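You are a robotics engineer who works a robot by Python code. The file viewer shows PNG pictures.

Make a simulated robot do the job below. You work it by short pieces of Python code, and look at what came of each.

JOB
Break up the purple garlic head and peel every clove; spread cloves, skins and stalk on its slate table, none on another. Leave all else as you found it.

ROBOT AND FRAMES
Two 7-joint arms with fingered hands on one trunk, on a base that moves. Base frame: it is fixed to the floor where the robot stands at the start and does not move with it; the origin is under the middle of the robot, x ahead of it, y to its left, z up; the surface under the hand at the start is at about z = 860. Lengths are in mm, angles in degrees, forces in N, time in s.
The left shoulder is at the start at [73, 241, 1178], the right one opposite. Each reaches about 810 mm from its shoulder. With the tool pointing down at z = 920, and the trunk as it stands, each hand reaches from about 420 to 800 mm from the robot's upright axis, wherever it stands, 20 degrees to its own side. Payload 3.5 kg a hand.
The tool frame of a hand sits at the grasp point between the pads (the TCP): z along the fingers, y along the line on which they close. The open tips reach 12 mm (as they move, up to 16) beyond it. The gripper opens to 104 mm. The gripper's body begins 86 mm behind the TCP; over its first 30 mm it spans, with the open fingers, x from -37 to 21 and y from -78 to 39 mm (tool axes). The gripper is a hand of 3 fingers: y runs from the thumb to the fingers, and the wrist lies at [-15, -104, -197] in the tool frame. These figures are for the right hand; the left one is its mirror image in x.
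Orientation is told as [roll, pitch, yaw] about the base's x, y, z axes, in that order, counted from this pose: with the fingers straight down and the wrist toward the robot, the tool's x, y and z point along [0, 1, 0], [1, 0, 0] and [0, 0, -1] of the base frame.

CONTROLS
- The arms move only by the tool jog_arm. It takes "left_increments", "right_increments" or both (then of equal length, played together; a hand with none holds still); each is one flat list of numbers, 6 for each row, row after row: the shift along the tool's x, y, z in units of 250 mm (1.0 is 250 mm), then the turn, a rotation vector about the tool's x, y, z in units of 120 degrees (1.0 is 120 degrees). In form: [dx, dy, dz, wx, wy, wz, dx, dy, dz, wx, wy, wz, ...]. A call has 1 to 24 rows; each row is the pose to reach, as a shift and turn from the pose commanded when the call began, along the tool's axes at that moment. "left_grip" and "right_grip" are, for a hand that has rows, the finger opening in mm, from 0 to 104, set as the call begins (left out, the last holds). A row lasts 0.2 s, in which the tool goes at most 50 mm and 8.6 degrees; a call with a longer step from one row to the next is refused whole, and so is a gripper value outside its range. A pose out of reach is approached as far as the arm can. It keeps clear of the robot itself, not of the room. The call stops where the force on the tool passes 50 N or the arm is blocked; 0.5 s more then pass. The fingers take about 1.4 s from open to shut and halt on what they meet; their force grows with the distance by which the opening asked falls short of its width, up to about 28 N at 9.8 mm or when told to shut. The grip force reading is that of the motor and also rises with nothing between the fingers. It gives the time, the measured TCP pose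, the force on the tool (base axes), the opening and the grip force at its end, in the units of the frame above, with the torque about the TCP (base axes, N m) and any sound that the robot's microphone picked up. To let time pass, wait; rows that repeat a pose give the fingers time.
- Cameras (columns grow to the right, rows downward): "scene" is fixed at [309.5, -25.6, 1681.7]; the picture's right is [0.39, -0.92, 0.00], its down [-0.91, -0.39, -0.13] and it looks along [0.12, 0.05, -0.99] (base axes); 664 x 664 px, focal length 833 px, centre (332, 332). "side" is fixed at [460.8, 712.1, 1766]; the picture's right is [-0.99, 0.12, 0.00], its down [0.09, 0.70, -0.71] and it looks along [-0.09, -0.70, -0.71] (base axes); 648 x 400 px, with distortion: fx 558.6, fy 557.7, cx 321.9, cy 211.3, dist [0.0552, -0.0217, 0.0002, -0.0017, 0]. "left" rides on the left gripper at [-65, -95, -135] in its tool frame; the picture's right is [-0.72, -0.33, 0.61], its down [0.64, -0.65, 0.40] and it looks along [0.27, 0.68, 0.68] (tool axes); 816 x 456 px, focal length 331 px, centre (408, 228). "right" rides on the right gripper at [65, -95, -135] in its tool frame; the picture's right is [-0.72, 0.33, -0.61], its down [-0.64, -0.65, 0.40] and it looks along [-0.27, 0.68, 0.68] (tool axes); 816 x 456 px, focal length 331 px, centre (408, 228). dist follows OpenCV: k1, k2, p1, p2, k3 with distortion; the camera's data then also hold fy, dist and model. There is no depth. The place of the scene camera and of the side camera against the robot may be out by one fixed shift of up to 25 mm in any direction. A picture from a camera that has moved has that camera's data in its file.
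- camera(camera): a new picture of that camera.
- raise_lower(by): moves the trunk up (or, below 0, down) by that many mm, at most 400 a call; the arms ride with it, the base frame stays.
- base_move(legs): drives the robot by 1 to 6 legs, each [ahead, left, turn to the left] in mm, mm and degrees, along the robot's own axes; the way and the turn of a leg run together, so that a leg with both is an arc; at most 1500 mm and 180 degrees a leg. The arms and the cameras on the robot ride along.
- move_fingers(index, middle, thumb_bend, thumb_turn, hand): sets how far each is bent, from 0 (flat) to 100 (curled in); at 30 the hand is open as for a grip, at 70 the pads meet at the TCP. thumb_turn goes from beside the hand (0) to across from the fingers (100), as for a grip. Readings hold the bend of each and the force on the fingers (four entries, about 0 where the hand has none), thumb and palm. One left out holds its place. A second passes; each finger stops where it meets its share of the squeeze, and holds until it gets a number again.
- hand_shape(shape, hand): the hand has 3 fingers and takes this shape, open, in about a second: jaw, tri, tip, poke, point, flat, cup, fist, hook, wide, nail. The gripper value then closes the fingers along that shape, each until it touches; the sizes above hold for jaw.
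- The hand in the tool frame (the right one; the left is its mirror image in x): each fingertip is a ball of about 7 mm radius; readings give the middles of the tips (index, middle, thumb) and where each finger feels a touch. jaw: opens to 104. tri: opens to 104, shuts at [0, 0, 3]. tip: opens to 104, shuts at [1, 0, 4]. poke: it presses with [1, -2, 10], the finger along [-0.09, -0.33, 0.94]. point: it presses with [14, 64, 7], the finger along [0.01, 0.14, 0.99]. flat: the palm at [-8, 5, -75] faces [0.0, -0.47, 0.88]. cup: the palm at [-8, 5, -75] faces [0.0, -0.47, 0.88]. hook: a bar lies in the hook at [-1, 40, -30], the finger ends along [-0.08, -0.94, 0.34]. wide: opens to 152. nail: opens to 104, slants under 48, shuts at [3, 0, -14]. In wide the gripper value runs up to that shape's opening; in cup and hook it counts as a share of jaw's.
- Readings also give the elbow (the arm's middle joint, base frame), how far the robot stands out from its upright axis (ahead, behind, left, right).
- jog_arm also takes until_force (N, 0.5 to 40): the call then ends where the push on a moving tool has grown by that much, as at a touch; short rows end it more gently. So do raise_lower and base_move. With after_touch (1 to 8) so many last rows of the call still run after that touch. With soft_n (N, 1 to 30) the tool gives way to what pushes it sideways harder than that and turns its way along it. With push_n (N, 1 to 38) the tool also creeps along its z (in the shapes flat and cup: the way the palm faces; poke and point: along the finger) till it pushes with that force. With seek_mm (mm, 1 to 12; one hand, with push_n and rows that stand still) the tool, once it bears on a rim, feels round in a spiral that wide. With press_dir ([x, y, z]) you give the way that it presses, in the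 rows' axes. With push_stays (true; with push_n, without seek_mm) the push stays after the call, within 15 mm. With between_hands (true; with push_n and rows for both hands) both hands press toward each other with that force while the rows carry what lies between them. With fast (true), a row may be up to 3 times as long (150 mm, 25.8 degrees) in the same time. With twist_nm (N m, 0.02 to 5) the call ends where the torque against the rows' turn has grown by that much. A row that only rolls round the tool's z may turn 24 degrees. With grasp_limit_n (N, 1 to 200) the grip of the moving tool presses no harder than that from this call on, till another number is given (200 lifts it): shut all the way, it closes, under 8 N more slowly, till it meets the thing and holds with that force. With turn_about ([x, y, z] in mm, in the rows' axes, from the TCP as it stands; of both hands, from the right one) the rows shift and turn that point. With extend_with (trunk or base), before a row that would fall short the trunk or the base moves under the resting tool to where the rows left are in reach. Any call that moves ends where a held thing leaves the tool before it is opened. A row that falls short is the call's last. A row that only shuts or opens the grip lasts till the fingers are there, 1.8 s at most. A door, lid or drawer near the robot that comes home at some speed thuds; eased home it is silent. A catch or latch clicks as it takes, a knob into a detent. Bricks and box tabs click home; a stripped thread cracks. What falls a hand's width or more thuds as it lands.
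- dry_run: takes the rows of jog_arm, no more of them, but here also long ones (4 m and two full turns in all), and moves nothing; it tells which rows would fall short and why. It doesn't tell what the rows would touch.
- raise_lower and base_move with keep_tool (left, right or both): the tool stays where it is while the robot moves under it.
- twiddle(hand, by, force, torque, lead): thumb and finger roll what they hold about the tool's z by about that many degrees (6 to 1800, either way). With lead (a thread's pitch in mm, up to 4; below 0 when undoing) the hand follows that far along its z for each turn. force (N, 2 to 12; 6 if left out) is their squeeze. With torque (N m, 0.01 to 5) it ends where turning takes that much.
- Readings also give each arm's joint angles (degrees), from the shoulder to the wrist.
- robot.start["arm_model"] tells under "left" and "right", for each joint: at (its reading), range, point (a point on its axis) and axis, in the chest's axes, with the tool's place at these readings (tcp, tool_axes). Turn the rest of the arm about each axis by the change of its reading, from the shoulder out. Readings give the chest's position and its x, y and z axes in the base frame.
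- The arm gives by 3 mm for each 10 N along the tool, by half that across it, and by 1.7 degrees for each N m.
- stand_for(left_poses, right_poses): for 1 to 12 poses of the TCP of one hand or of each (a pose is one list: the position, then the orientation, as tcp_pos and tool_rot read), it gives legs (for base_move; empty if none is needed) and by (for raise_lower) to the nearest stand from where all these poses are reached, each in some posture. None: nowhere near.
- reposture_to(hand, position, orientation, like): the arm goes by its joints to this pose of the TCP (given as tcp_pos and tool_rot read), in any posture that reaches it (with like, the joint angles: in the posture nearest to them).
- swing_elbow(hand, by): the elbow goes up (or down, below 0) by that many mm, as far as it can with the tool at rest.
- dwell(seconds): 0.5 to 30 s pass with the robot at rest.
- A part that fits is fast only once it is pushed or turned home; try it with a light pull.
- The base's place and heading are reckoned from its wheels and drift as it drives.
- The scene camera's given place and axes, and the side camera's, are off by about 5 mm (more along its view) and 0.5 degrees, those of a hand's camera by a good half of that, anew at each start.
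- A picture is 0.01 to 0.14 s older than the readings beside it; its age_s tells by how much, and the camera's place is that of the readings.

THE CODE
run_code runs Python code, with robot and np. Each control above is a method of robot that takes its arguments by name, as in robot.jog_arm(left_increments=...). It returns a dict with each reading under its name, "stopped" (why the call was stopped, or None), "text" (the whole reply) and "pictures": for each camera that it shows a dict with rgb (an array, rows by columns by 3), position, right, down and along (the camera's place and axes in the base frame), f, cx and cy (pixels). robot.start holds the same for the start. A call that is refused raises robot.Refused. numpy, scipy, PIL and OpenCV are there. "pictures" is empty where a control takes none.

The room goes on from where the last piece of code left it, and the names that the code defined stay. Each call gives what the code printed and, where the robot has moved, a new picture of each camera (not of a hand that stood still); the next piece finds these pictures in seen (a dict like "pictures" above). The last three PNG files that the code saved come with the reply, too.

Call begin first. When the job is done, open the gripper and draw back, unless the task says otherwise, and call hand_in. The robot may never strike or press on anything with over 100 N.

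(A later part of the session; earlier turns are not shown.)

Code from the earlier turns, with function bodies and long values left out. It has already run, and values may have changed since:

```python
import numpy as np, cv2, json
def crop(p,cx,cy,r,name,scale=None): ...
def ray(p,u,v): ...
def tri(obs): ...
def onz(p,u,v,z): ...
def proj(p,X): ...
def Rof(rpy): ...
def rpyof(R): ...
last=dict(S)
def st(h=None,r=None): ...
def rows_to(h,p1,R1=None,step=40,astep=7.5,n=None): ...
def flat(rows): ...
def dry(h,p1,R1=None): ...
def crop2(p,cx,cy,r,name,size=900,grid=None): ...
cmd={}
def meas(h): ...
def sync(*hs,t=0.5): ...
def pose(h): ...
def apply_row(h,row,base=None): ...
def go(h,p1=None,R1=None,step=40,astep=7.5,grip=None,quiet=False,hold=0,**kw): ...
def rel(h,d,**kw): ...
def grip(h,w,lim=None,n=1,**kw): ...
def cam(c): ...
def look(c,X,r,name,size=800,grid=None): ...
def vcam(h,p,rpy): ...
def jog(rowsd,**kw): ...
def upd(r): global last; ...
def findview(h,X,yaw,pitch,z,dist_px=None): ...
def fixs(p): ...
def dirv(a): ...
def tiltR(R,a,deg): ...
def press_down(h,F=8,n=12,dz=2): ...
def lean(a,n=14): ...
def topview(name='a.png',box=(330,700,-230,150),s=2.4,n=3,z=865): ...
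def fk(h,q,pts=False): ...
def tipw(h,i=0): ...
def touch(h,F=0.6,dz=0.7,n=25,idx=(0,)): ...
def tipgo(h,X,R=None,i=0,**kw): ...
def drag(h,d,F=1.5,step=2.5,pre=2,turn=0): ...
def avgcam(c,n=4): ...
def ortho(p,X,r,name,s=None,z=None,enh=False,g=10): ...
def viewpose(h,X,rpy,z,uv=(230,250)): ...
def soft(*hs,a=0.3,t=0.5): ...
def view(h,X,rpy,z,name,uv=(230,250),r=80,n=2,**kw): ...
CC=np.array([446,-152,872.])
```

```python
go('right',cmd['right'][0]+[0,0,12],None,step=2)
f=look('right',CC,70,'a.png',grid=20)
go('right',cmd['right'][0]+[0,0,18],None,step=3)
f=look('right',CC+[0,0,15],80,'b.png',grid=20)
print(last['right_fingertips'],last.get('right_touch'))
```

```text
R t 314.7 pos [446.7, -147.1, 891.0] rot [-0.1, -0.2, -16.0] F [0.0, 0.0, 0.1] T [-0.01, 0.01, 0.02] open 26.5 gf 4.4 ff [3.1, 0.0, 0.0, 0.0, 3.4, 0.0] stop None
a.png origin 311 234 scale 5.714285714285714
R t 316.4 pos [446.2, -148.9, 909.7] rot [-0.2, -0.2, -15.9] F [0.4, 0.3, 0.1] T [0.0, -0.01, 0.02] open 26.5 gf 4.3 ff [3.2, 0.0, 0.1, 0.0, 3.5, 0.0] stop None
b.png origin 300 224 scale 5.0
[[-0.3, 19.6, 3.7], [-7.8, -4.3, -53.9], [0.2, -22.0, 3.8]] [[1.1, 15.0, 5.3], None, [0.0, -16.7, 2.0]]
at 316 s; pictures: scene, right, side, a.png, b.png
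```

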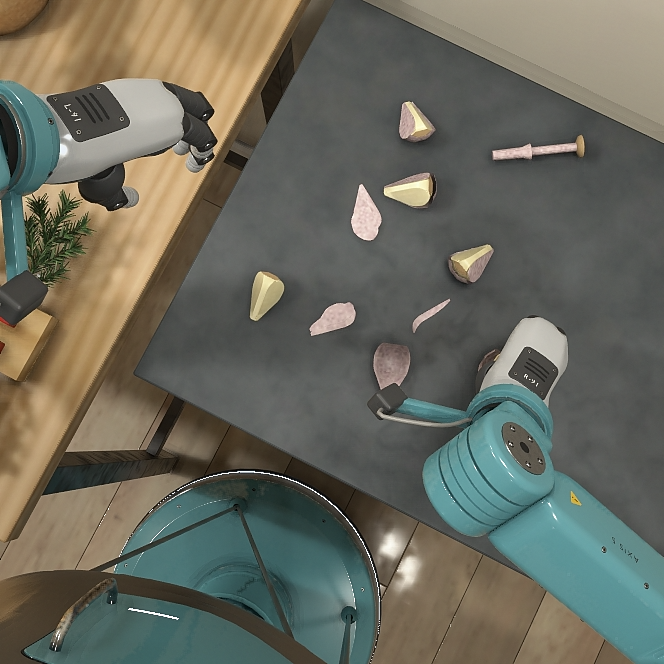

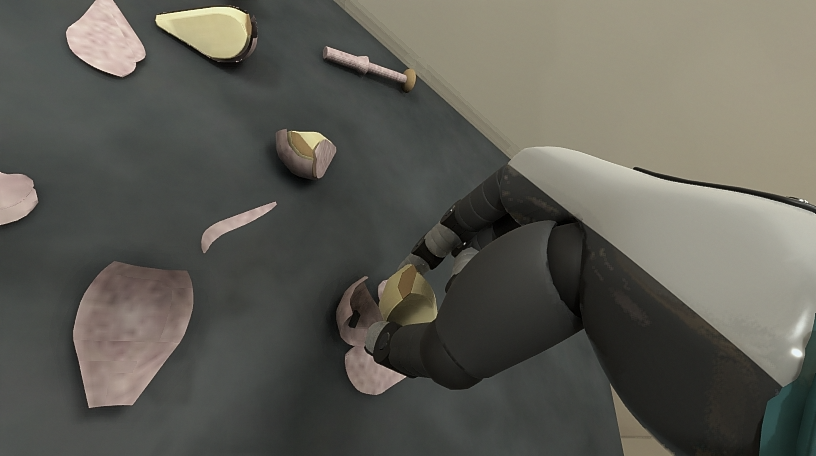

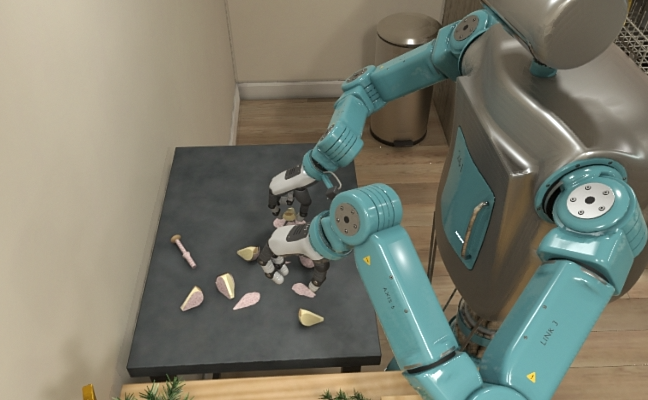

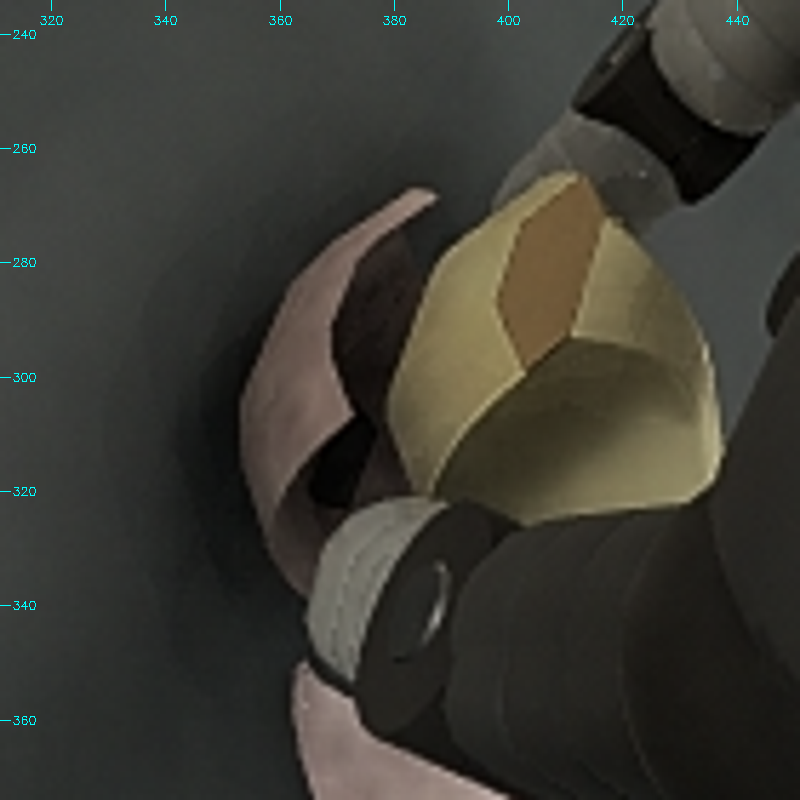

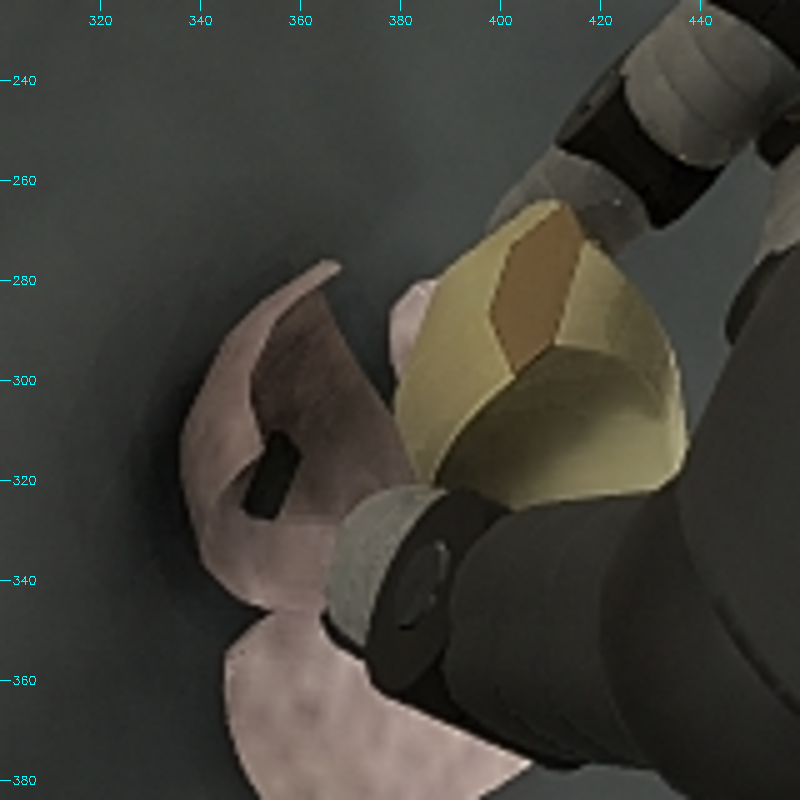

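```python
def place(h,xy,z=874,R=None,w=48,up=40):
    p=cmd[h][0]
    go(h,[xy[0],xy[1],p[2]],R,step=15,astep=5)
    go(h,[xy[0],xy[1],z+5],None,step=6,hold=1)
    for i in range(12):
        r=go(h,cmd[h][0]+[0,0,-1],None,step=1,quiet=True)
        if r[h+'_wrist_force'][2]>1.6 or cmd[h][0][2]<z-2: break
    st(h); print('cmd',cmd[h][0])
    grip(h,w,n=3)
    rel(h,[0,0,up],step=8)
place('right',[450,-290])
pb,fb=view('right',np.array([450,-295,872.]),[0,-10,10],930,'b.png',uv=(260,260),r=80)
```

```text
R t 318.9 pos [451.0, -289.9, 909.8] rot [-0.1, -0.2, -15.9] F [-0.2, 0.5, 0.7] T [-0.03, -0.01, 0.02] open 26.5 gf 4.2 ff [3.1, 0.0, 0.0, 0.1, 3.4, 0.0] stop None
R t 320.5 pos [449.1, -290.3, 877.1] rot [-0.2, -0.1, -15.9] F [-0.1, 0.6, -0.2] T [0.04, 0.02, -0.03] open 28.4 gf 4.1 ff [3.8, 0.0, 0.0, 0.0, 4.1, 0.0] stop None
R t 324.5 pos [449.8, -289.8, 871.8] rot [0.0, -0.3, -15.8] F [0.8, 0.1, 2.5] T [0.01, -0.03, -0.02] open 27.3 gf 4.1 ff [5.1, 0.0, 0.0, 0.0, 3.9, 0.0] stop None
cmd [ 450. -290.  872.]
R t 326.6 pos [450.3, -288.9, 872.1] rot [0.0, -0.1, -15.9] F [-0.1, 0.2, 1.6] T [0.05, 0.09, 0.01] open 42.3 gf 1.2 ff [0.4, 0.0, 0.0, 0.1, 2.4, 0.0] stop None
   tips [[0.0, 28.2, 3.7], [-9.4, -3.1, -54.1], [0.3, -29.3, 2.8]] touch [[3.2, 29.6, 11.6], None, [3.6, -31.8, 12.0]]
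R t 328.2 pos [449.7, -290.0, 911.9] rot [0.0, -0.2, -15.9] F [-0.1, -0.7, -1.0] T [-0.01, -0.03, -0.01] open 47.2 gf 0.0 ff [0.1, 0.1, 0.1, 0.0, 0.0, 0.0] stop None
R t 329.5 pos [453.9, -359.2, 928.4] rot [0.0, -10.0, 9.7] F [-0.6, -0.3, 0.3] T [-0.01, 0.01, 0.02] open 47.3 gf 0.0 ff [0.0, 0.0, 0.0, 0.0, 0.0, 0.0] stop None
b.png origin 180 179 scale 5.625
at 330 s; pictures: scene, right, side, b.png
```

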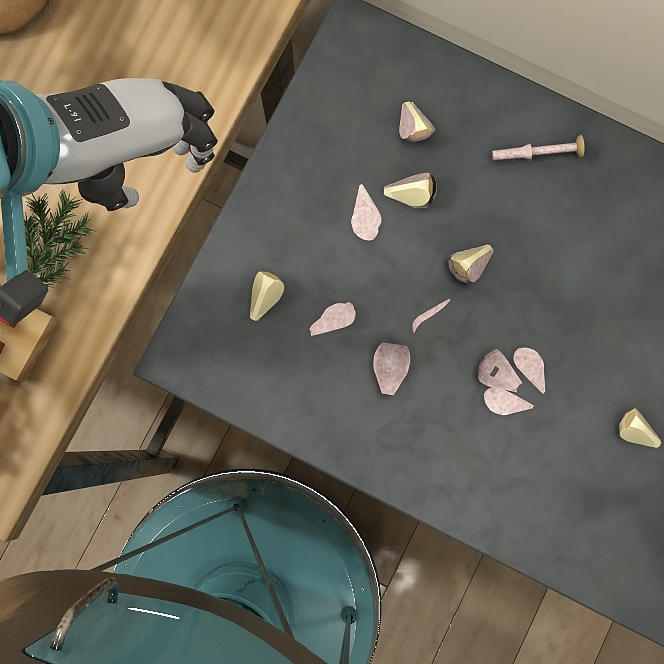

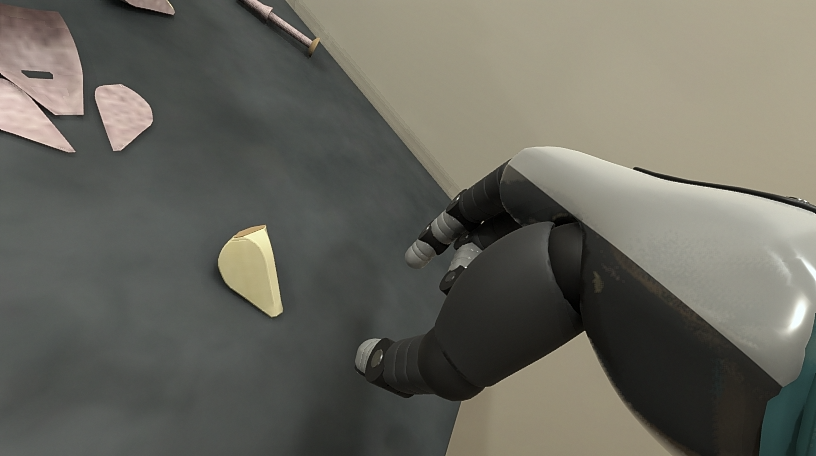

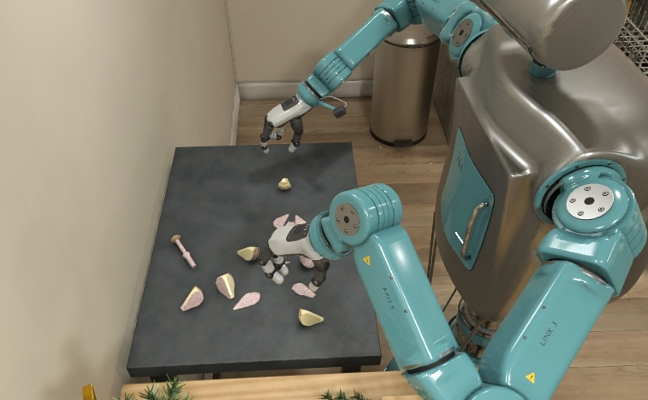

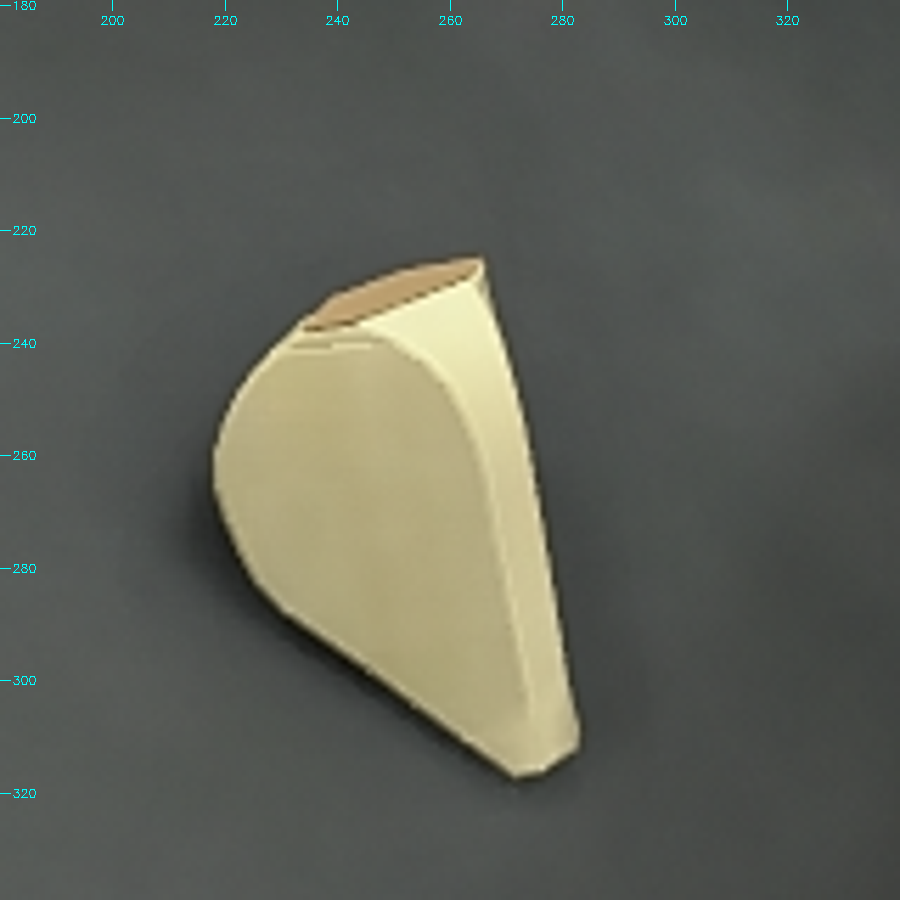

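```python
tv=topview('c.png',box=(490,680,-130,60),s=5)
def axis_pt(tip,ang,d): return np.array(tip[:2],float)-d*dirv(ang)[:2]
def flank_pop(h,tip,ang,yaw,d=24,z=881,lim=3):
    c=axis_pt(tip,ang,d); X=np.r_[c,872]
    go(h,[c[0],c[1],920],[0,0,yaw],grip=44,hold=2,step=30); soft(h)
    go(h,[c[0],c[1],z],None,step=8,hold=1)
    look(h,X,70,'a.png',grid=20)
    r=grip(h,0,lim=lim,n=3)
    look(h,X,70,'b.png',grid=20)
    return r
go('right',[500,-200,940],[0,0,35])
r=flank_pop('right',[558,-98],-31,59)
```

```text
R t 331.5 pos [501.3, -199.3, 940.6] rot [-0.1, 0.2, 35.1] F [0.7, -0.6, -0.1] T [-0.01, -0.03, 0.01] open 47.3 gf 0.0 ff [0.0, 0.0, 0.0, 0.0, 0.0, 0.0] stop None
R t 333.1 pos [535.6, -85.1, 919.2] rot [0.0, 0.3, 58.9] F [-0.3, -0.8, 0.0] T [0.01, -0.01, -0.02] open 43.7 gf 0.1 ff [0.0, 0.0, 0.0, 0.0, 0.0, 0.0] stop None
R t 335.1 pos [536.4, -84.6, 880.2] rot [0.0, 0.2, 59.0] F [0.3, 0.2, 0.9] T [0.01, 0.02, 0.02] open 43.7 gf 0.1 ff [0.1, 0.0, 0.1, 0.1, 0.1, 0.1] stop None
a.png origin 319 229 scale 5.714285714285714
   NOTE 337.1 ['heard: pop']
R t 337.1 pos [536.5, -84.9, 880.6] rot [0.0, 0.2, 59.0] F [0.3, -0.1, 0.2] T [0.03, 0.0, 0.01] open 17.0 gf 2.7 ff [2.8, 0.0, 0.0, 0.0, 3.2, 0.0] stop None
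   tips [[0.1, 15.7, 4.0], [-9.4, -4.0, -51.8], [-0.6, -16.3, 2.1]] touch [[2.4, 11.8, 6.6], None, [1.9, -10.4, 5.1]]
b.png origin 318 229 scale 5.714285714285714
at 337 s; pictures: scene, right, side, c.png, a.png, b.png
```

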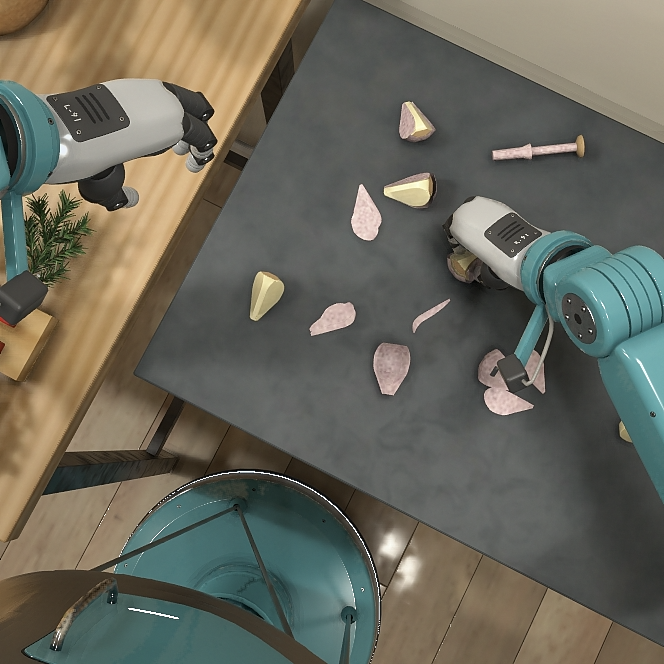

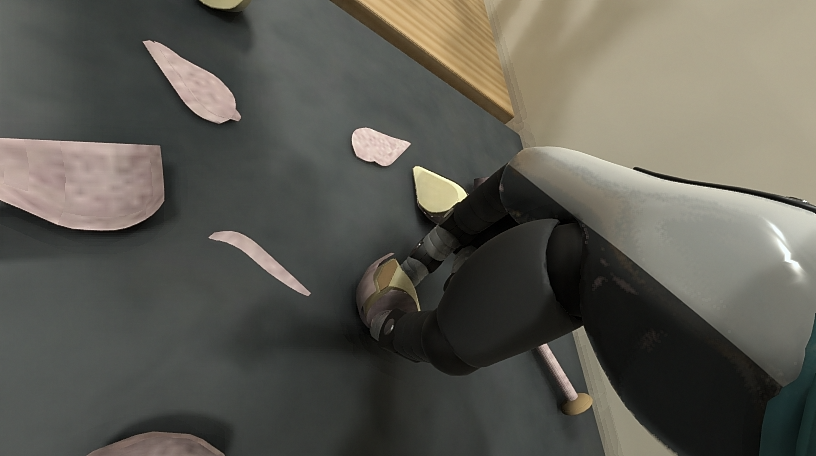

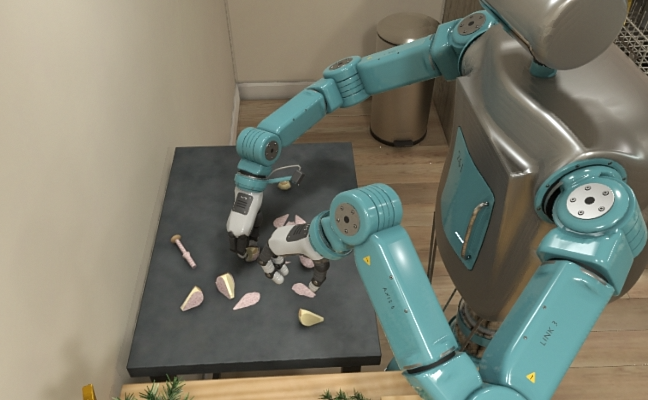

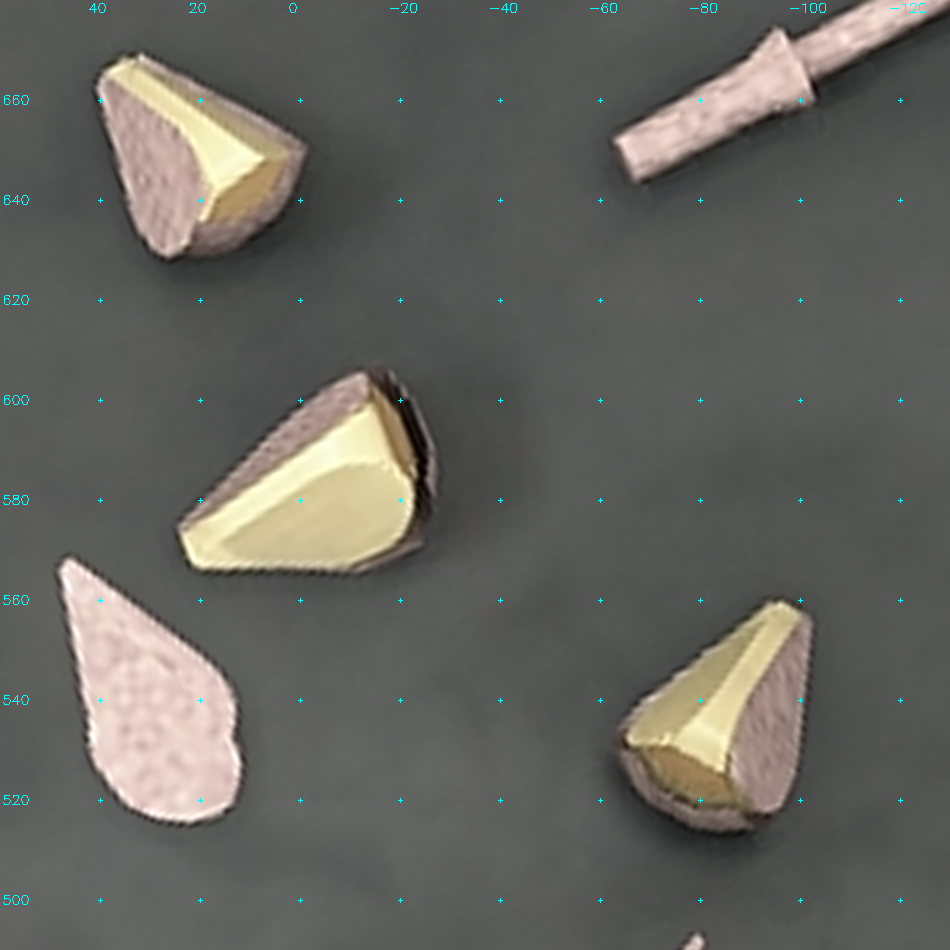

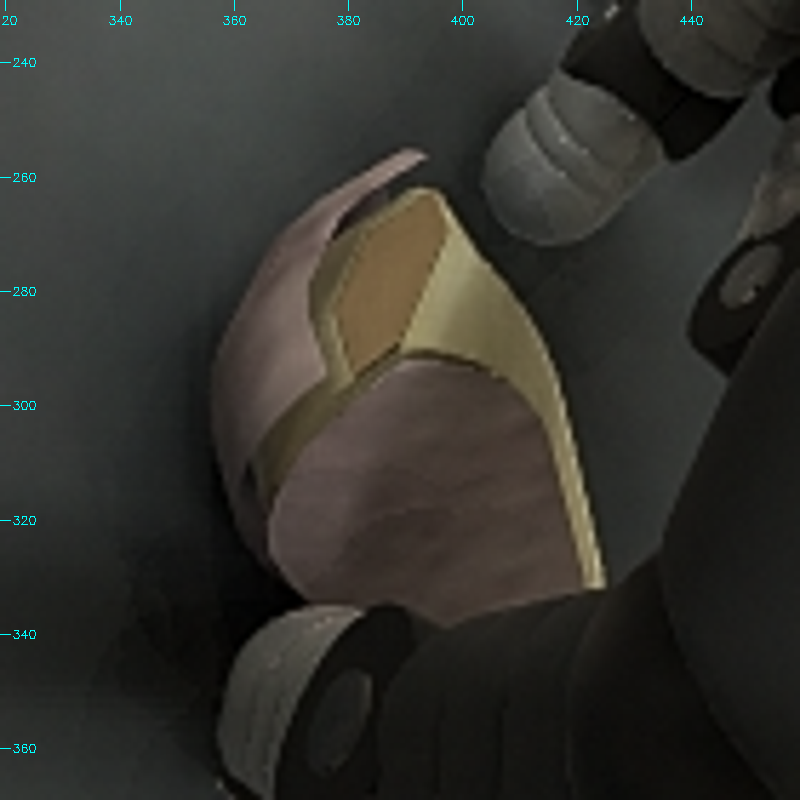

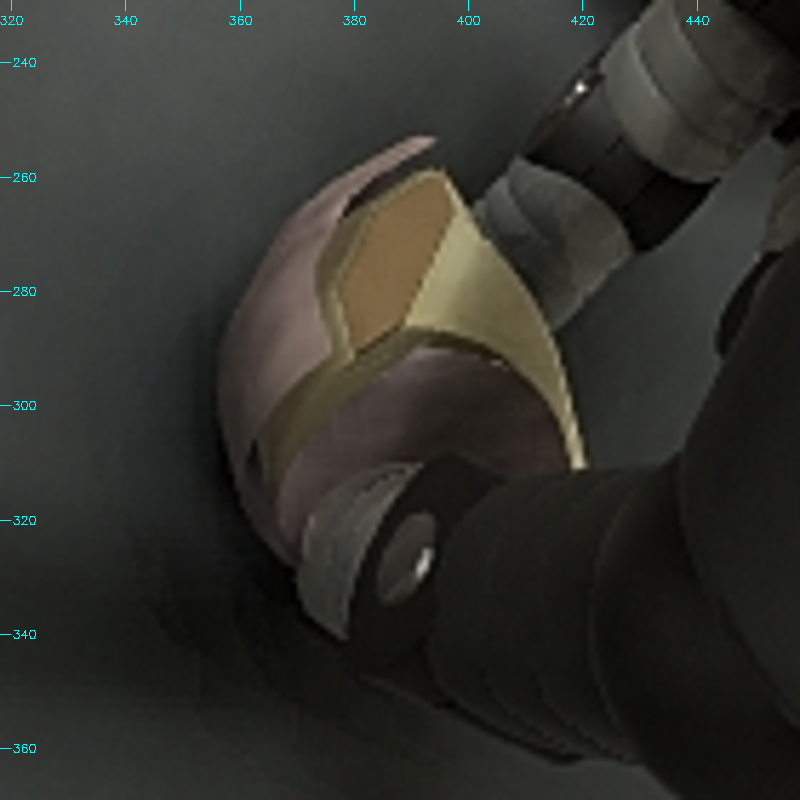

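```python
def stroke(h,shift=(0,0),ztop=889):
    grip(h,36,n=3)
    p=cmd[h][0].copy(); p[:2]+=shift; p[2]=ztop
    go(h,p,None,step=4)
    X=np.r_[p[:2],872]
    look(h,X,70,'a.png',grid=20)
    r=grip(h,0,lim=2,n=2); w0=r[h+'_opening']
    look(h,X,70,'b.png',grid=20)
    for z,w in [(ztop-4,w0+7),(ztop-8,w0+12),(ztop-12,w0+17),(874,w0+21+(ztop-889)*1.2)]:
        jog({h:[[0]*6]},**{h+'_grip':w})
        p=cmd[h][0].copy(); p[2]=z
        r=go(h,p,None,step=2)
        if r[h+'_wrist_force'][2]>4: break
    look(h,X,70,'c.png',grid=20)
stroke('right',shift=2*dirv(-31)[:2])
```

```text
R t 338.9 pos [536.4, -84.8, 880.2] rot [0.0, 0.2, 59.0] F [-0.1, -0.7, -0.3] T [0.02, -0.01, 0.03] open 33.8 gf 0.1 ff [0.0, 0.1, 0.0, 0.0, 0.0, 0.1] stop None
   tips [[-0.4, 24.8, 3.5], [-9.2, -5.0, -47.2], [0.4, -25.8, 3.8]] touch None
R t 339.8 pos [540.3, -86.1, 889.4] rot [0.0, 0.2, 59.0] F [0.6, 0.1, 1.4] T [0.0, 0.0, 0.06] open 33.8 gf 0.0 ff [0.0, 0.0, 0.0, 0.0, 0.0, 0.0] stop None
a.png origin 309 232 scale 5.714285714285714
R t 341.4 pos [540.1, -86.0, 889.3] rot [0.0, 0.2, 59.0] F [0.2, 0.5, 0.0] T [-0.01, 0.02, -0.01] open 7.1 gf 2.2 ff [1.1, 0.1, 0.1, 0.1, 1.2, 0.0] stop None
   tips [[0.7, 8.8, 4.0], [-8.1, -2.7, -50.2], [-0.2, -10.5, 2.3]] touch [[3.1, 4.0, 6.4], None, [2.7, -6.6, 6.5]]
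b.png origin 310 232 scale 5.714285714285714
R t 343.6 pos [540.1, -86.6, 883.7] rot [0.0, 0.2, 59.0] F [0.3, -0.2, -0.2] T [-0.01, -0.01, 0.0] open 15.5 gf 0.0 ff [0.0, 0.0, 0.0, 0.0, 0.0, 0.1] stop None
R t 345.1 pos [540.1, -86.1, 880.9] rot [0.0, 0.2, 59.0] F [-0.9, 0.3, -0.7] T [0.02, -0.02, 0.01] open 19.9 gf 0.1 ff [0.0, 0.0, 0.0, 0.1, 0.1, 0.0] stop None
R t 346.5 pos [538.3, -86.0, 876.0] rot [0.0, 0.2, 59.0] F [-0.2, -0.6, 1.1] T [-0.01, 0.04, 0.03] open 25.3 gf 0.0 ff [0.0, 0.0, 0.0, 0.1, 0.2, 0.0] stop None
R t 347.7 pos [539.2, -85.9, 874.1] rot [0.0, 0.2, 59.0] F [0.1, -0.3, 0.2] T [0.01, -0.02, -0.02] open 28.9 gf 0.0 ff [0.1, 0.0, 0.0, 0.0, 0.0, 0.1] stop None
c.png origin 326 228 scale 5.714285714285714
at 348 s; pictures: scene, right, side, a.png, b.png, c.png
```

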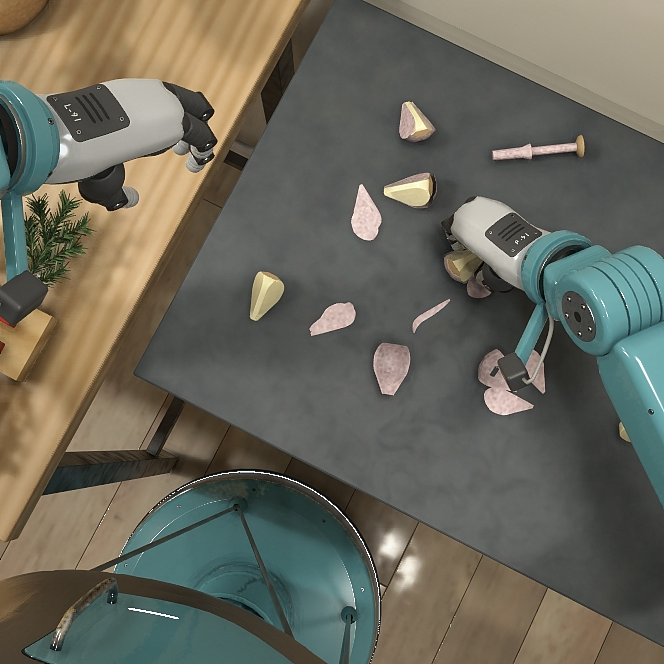

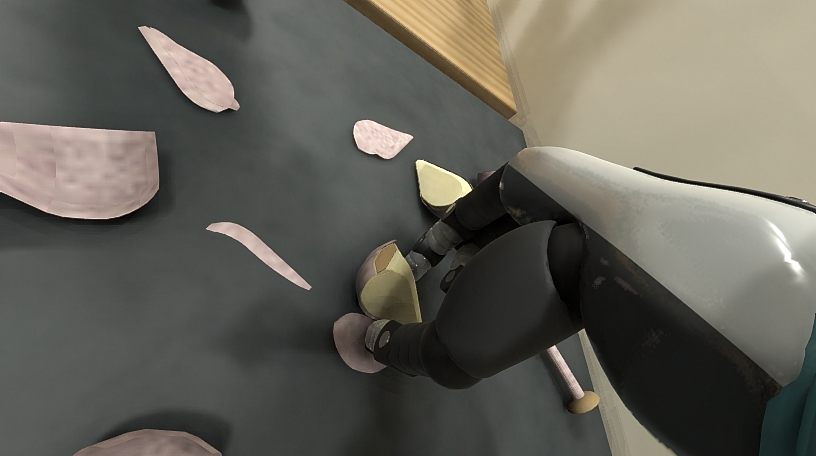

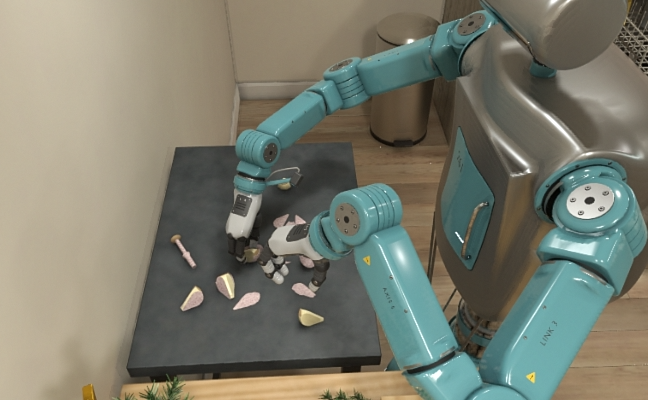

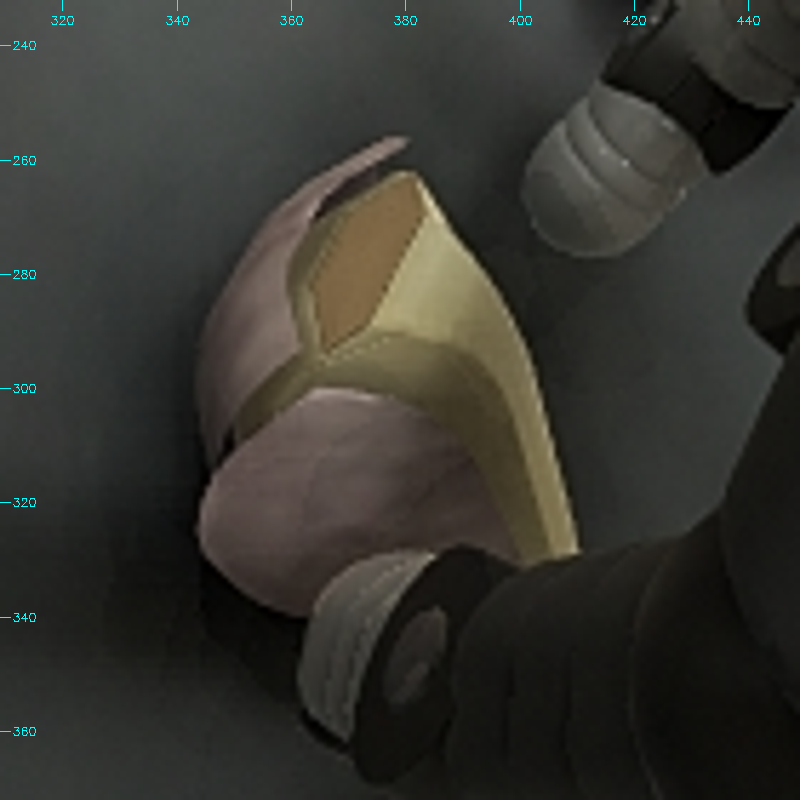

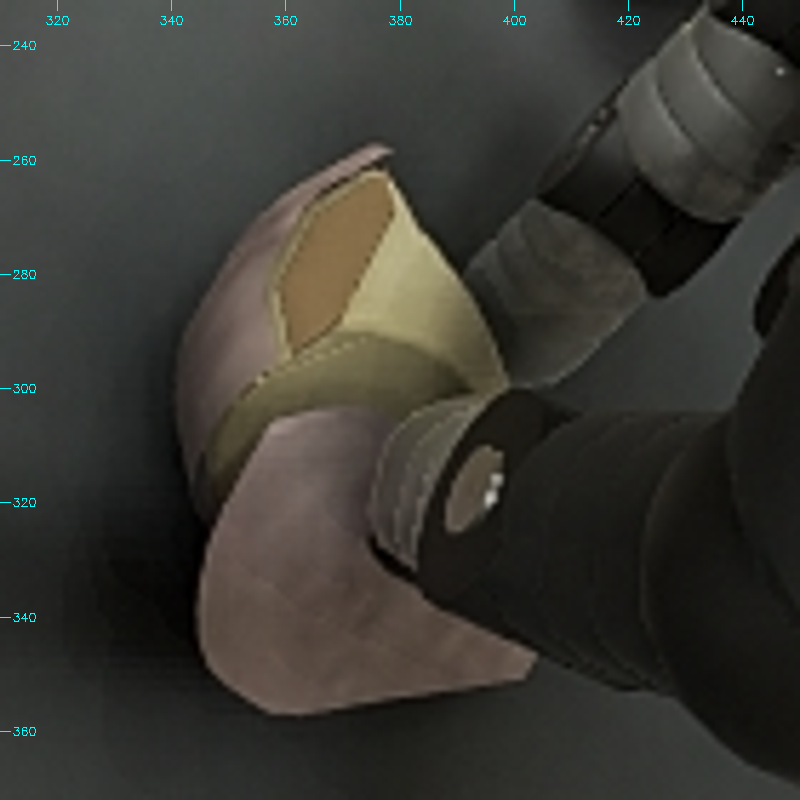

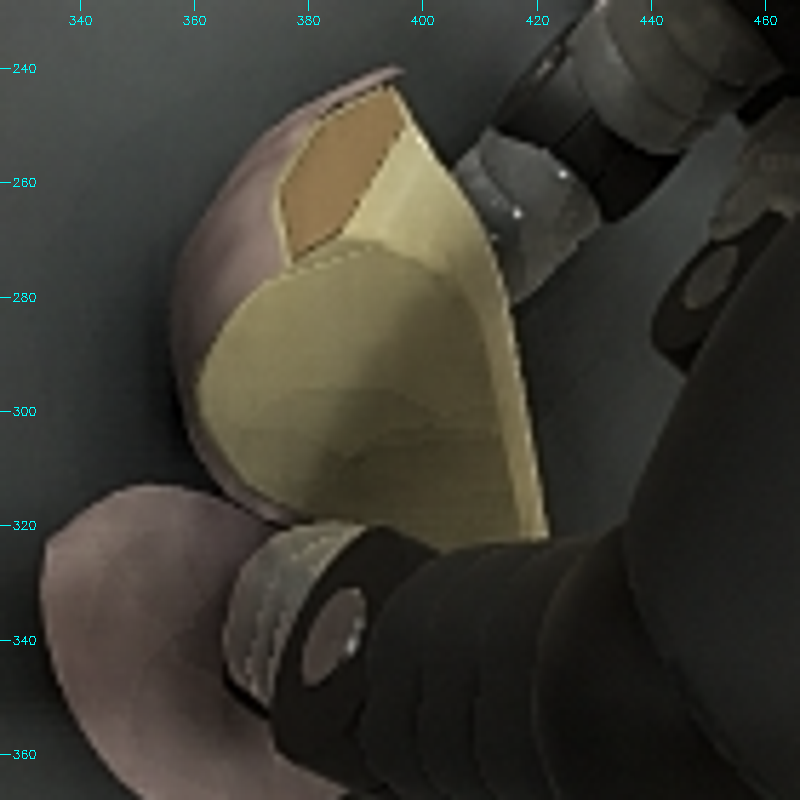

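```python
def belly(h,d,z=874,lim=4):
    go(h,cmd[h][0]+[0,0,4],None,step=3,grip=50,hold=3,quiet=True)
    p=cmd[h][0].copy(); p[:2]+=d
    go(h,p,None,step=5,quiet=True); p[2]=z
    go(h,p,None,step=2,hold=1)
    X=np.r_[p[:2],872]
    look(h,X,70,'a.png',grid=20)
    r=grip(h,0,lim=lim,n=3)
    r=go(h,cmd[h][0]+[0,0,8],None,step=1.5)
    look(h,X,70,'b.png',grid=20)
    if not r['stopped']:
        r=go(h,cmd[h][0]+[0,0,26],None,step=3)
        look(h,X+[0,0,15],80,'c.png',grid=20)
belly('right',-15*dirv(-31)[:2])
```

```text
R t 350.7 pos [526.0, -78.5, 874.0] rot [0.0, 0.2, 59.0] F [-0.1, 0.3, -0.4] T [0.01, 0.01, -0.03] open 49.3 gf 0.0 ff [0.0, 0.1, 0.1, 0.0, 0.0, 0.0] stop None
a.png origin 327 223 scale 5.714285714285714
   NOTE 352.7 ['stopped in row 3 (right hand): the held thing left the tool; the commanded pose is now the measured one']
R t 352.7 pos [526.1, -78.4, 874.1] rot [0.0, 0.2, 59.0] F [0.6, -0.6, -1.2] T [-0.01, -0.01, -0.01] open 23.3 gf 4.1 ff [2.0, 0.1, 0.0, 0.0, 2.5, 0.0] stop stopped in row 3 (right hand): the held thing left the tool; the commanded pose is now the measured one
   tips [[1.6, 15.3, 3.8], [-7.6, -2.6, -54.9], [-0.3, -19.2, 2.3]] touch [[0.7, 10.6, 1.0], None, [1.5, -13.3, 1.4]]
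R t 354.3 pos [527.5, -78.6, 882.3] rot [0.0, 0.2, 59.0] F [-0.6, -0.4, -0.8] T [0.02, 0.01, -0.02] open 19.9 gf 3.0 ff [2.5, 0.0, 0.0, 0.1, 2.6, 0.0] stop None
b.png origin 316 228 scale 5.714285714285714
R t 356.6 pos [526.9, -77.9, 907.6] rot [0.0, 0.2, 59.0] F [0.0, 0.4, 1.1] T [0.03, -0.01, -0.02] open 19.9 gf 3.5 ff [2.5, 0.1, 0.1, 0.0, 2.6, 0.1] stop None
c.png origin 298 225 scale 5.0
at 357 s; pictures: scene, right, side, a.png, b.png, c.png
```

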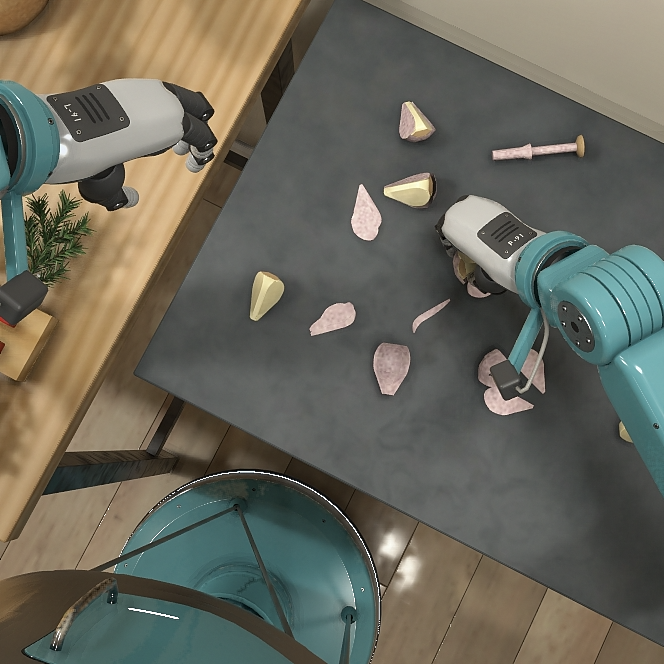

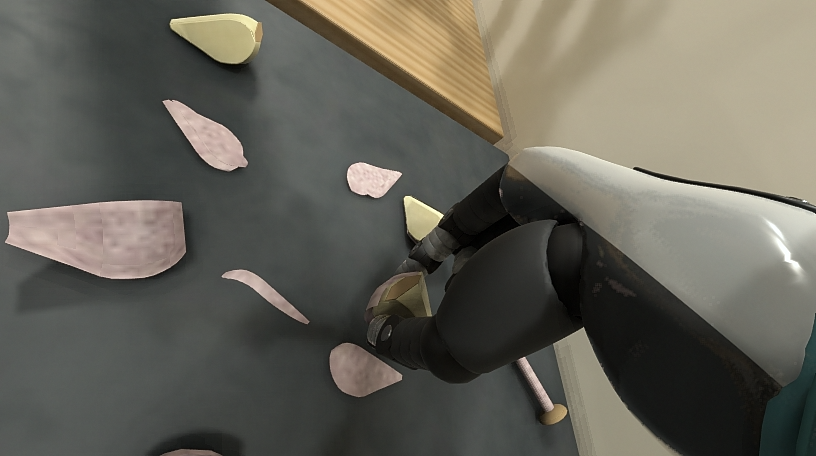

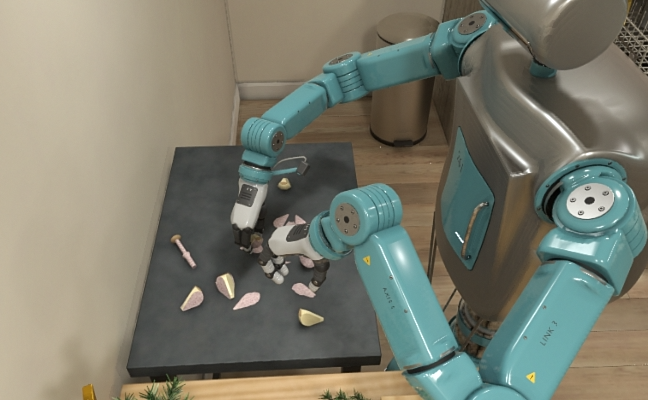

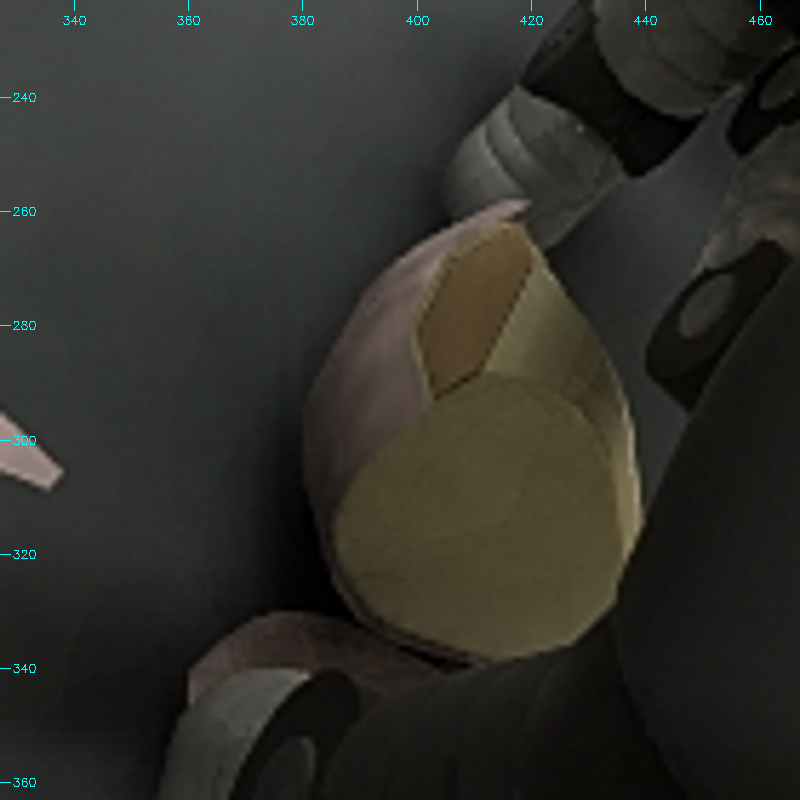

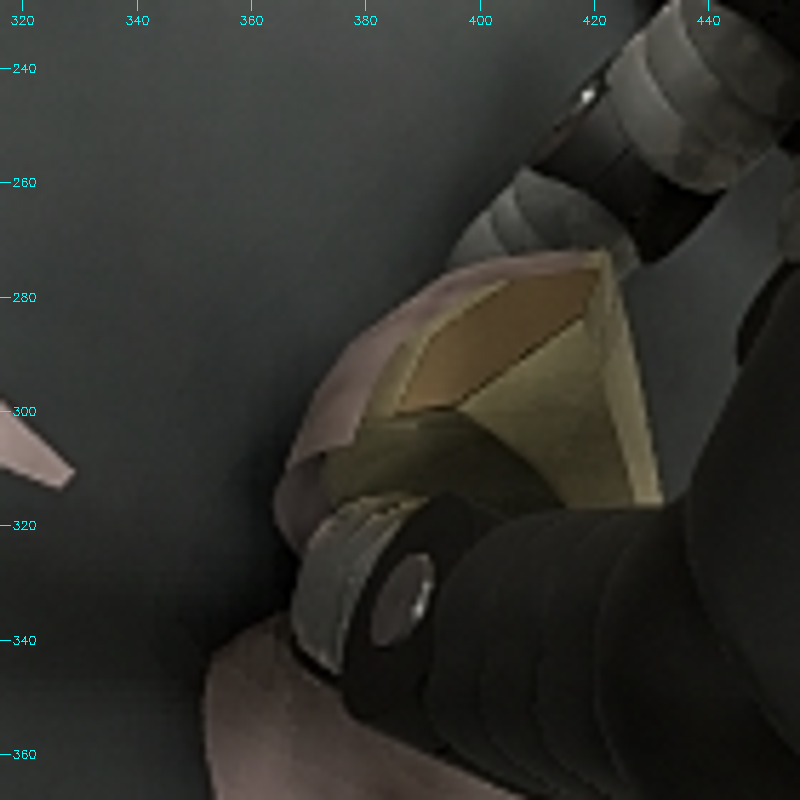

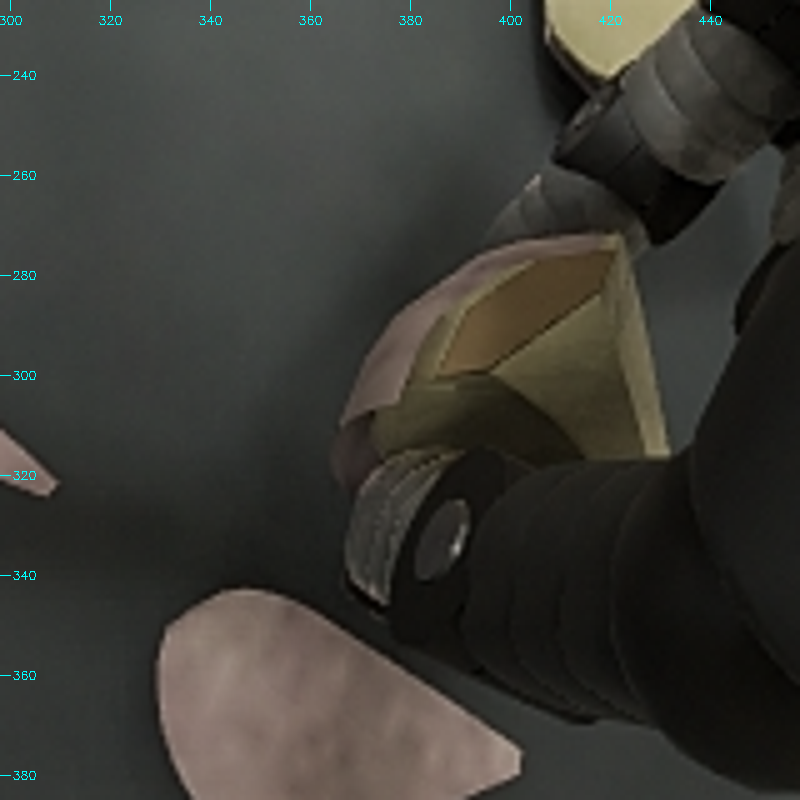

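```python
place('right',[560,-185],z=875,R=[0,0,45])
AA=np.array([565,-190,872.])
pb,fb=view('right',AA,[0,-10,45],925,'b.png',uv=(260,260),r=80)
tv=topview('c.png',box=(500,620,-250,-130),s=7)
```

```text
R t 358.6 pos [560.4, -183.7, 907.4] rot [0.2, 0.1, 45.1] F [0.1, 0.3, -1.4] T [0.0, -0.04, 0.05] open 20.4 gf 3.6 ff [2.6, 0.0, 0.1, 0.1, 2.8, 0.1] stop None
R t 360.0 pos [559.8, -185.1, 880.7] rot [0.2, 0.1, 45.2] F [0.7, 0.6, 0.2] T [0.01, 0.01, -0.02] open 20.4 gf 2.8 ff [2.6, 0.1, 0.0, 0.0, 2.9, 0.1] stop None
R t 364.7 pos [559.8, -185.0, 872.4] rot [0.1, 0.1, 45.2] F [-0.3, 0.2, 0.1] T [0.03, -0.02, 0.0] open 18.4 gf 2.8 ff [1.1, 0.0, 0.0, 0.0, 1.5, 0.0] stop None
cmd [ 560. -185.  872.]
R t 366.5 pos [559.8, -185.1, 872.3] rot [0.2, 0.1, 45.2] F [-0.3, -0.9, 1.4] T [-0.01, 0.0, -0.01] open 49.8 gf 0.0 ff [0.2, 0.0, 0.0, 0.0, 0.0, 0.0] stop None
   tips [[0.5, 31.4, 3.6], [-8.9, -4.3, -47.7], [-0.1, -33.0, 3.4]] touch None
R t 367.9 pos [560.1, -183.9, 912.3] rot [0.1, 0.1, 45.2] F [-1.1, 0.7, -1.2] T [0.0, 0.02, -0.01] open 49.7 gf 0.0 ff [0.1, 0.0, 0.1, 0.0, 0.0, 0.0] stop None
R t 369.0 pos [609.2, -238.1, 924.1] rot [-0.2, -10.1, 45.1] F [0.2, -0.1, -0.6] T [0.03, 0.0, 0.0] open 49.7 gf 0.1 ff [0.1, 0.0, 0.1, 0.0, 0.1, 0.0] stop None
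b.png origin 178 180 scale 5.625
at 370 s; pictures: scene, right, side, b.png, c.png
```

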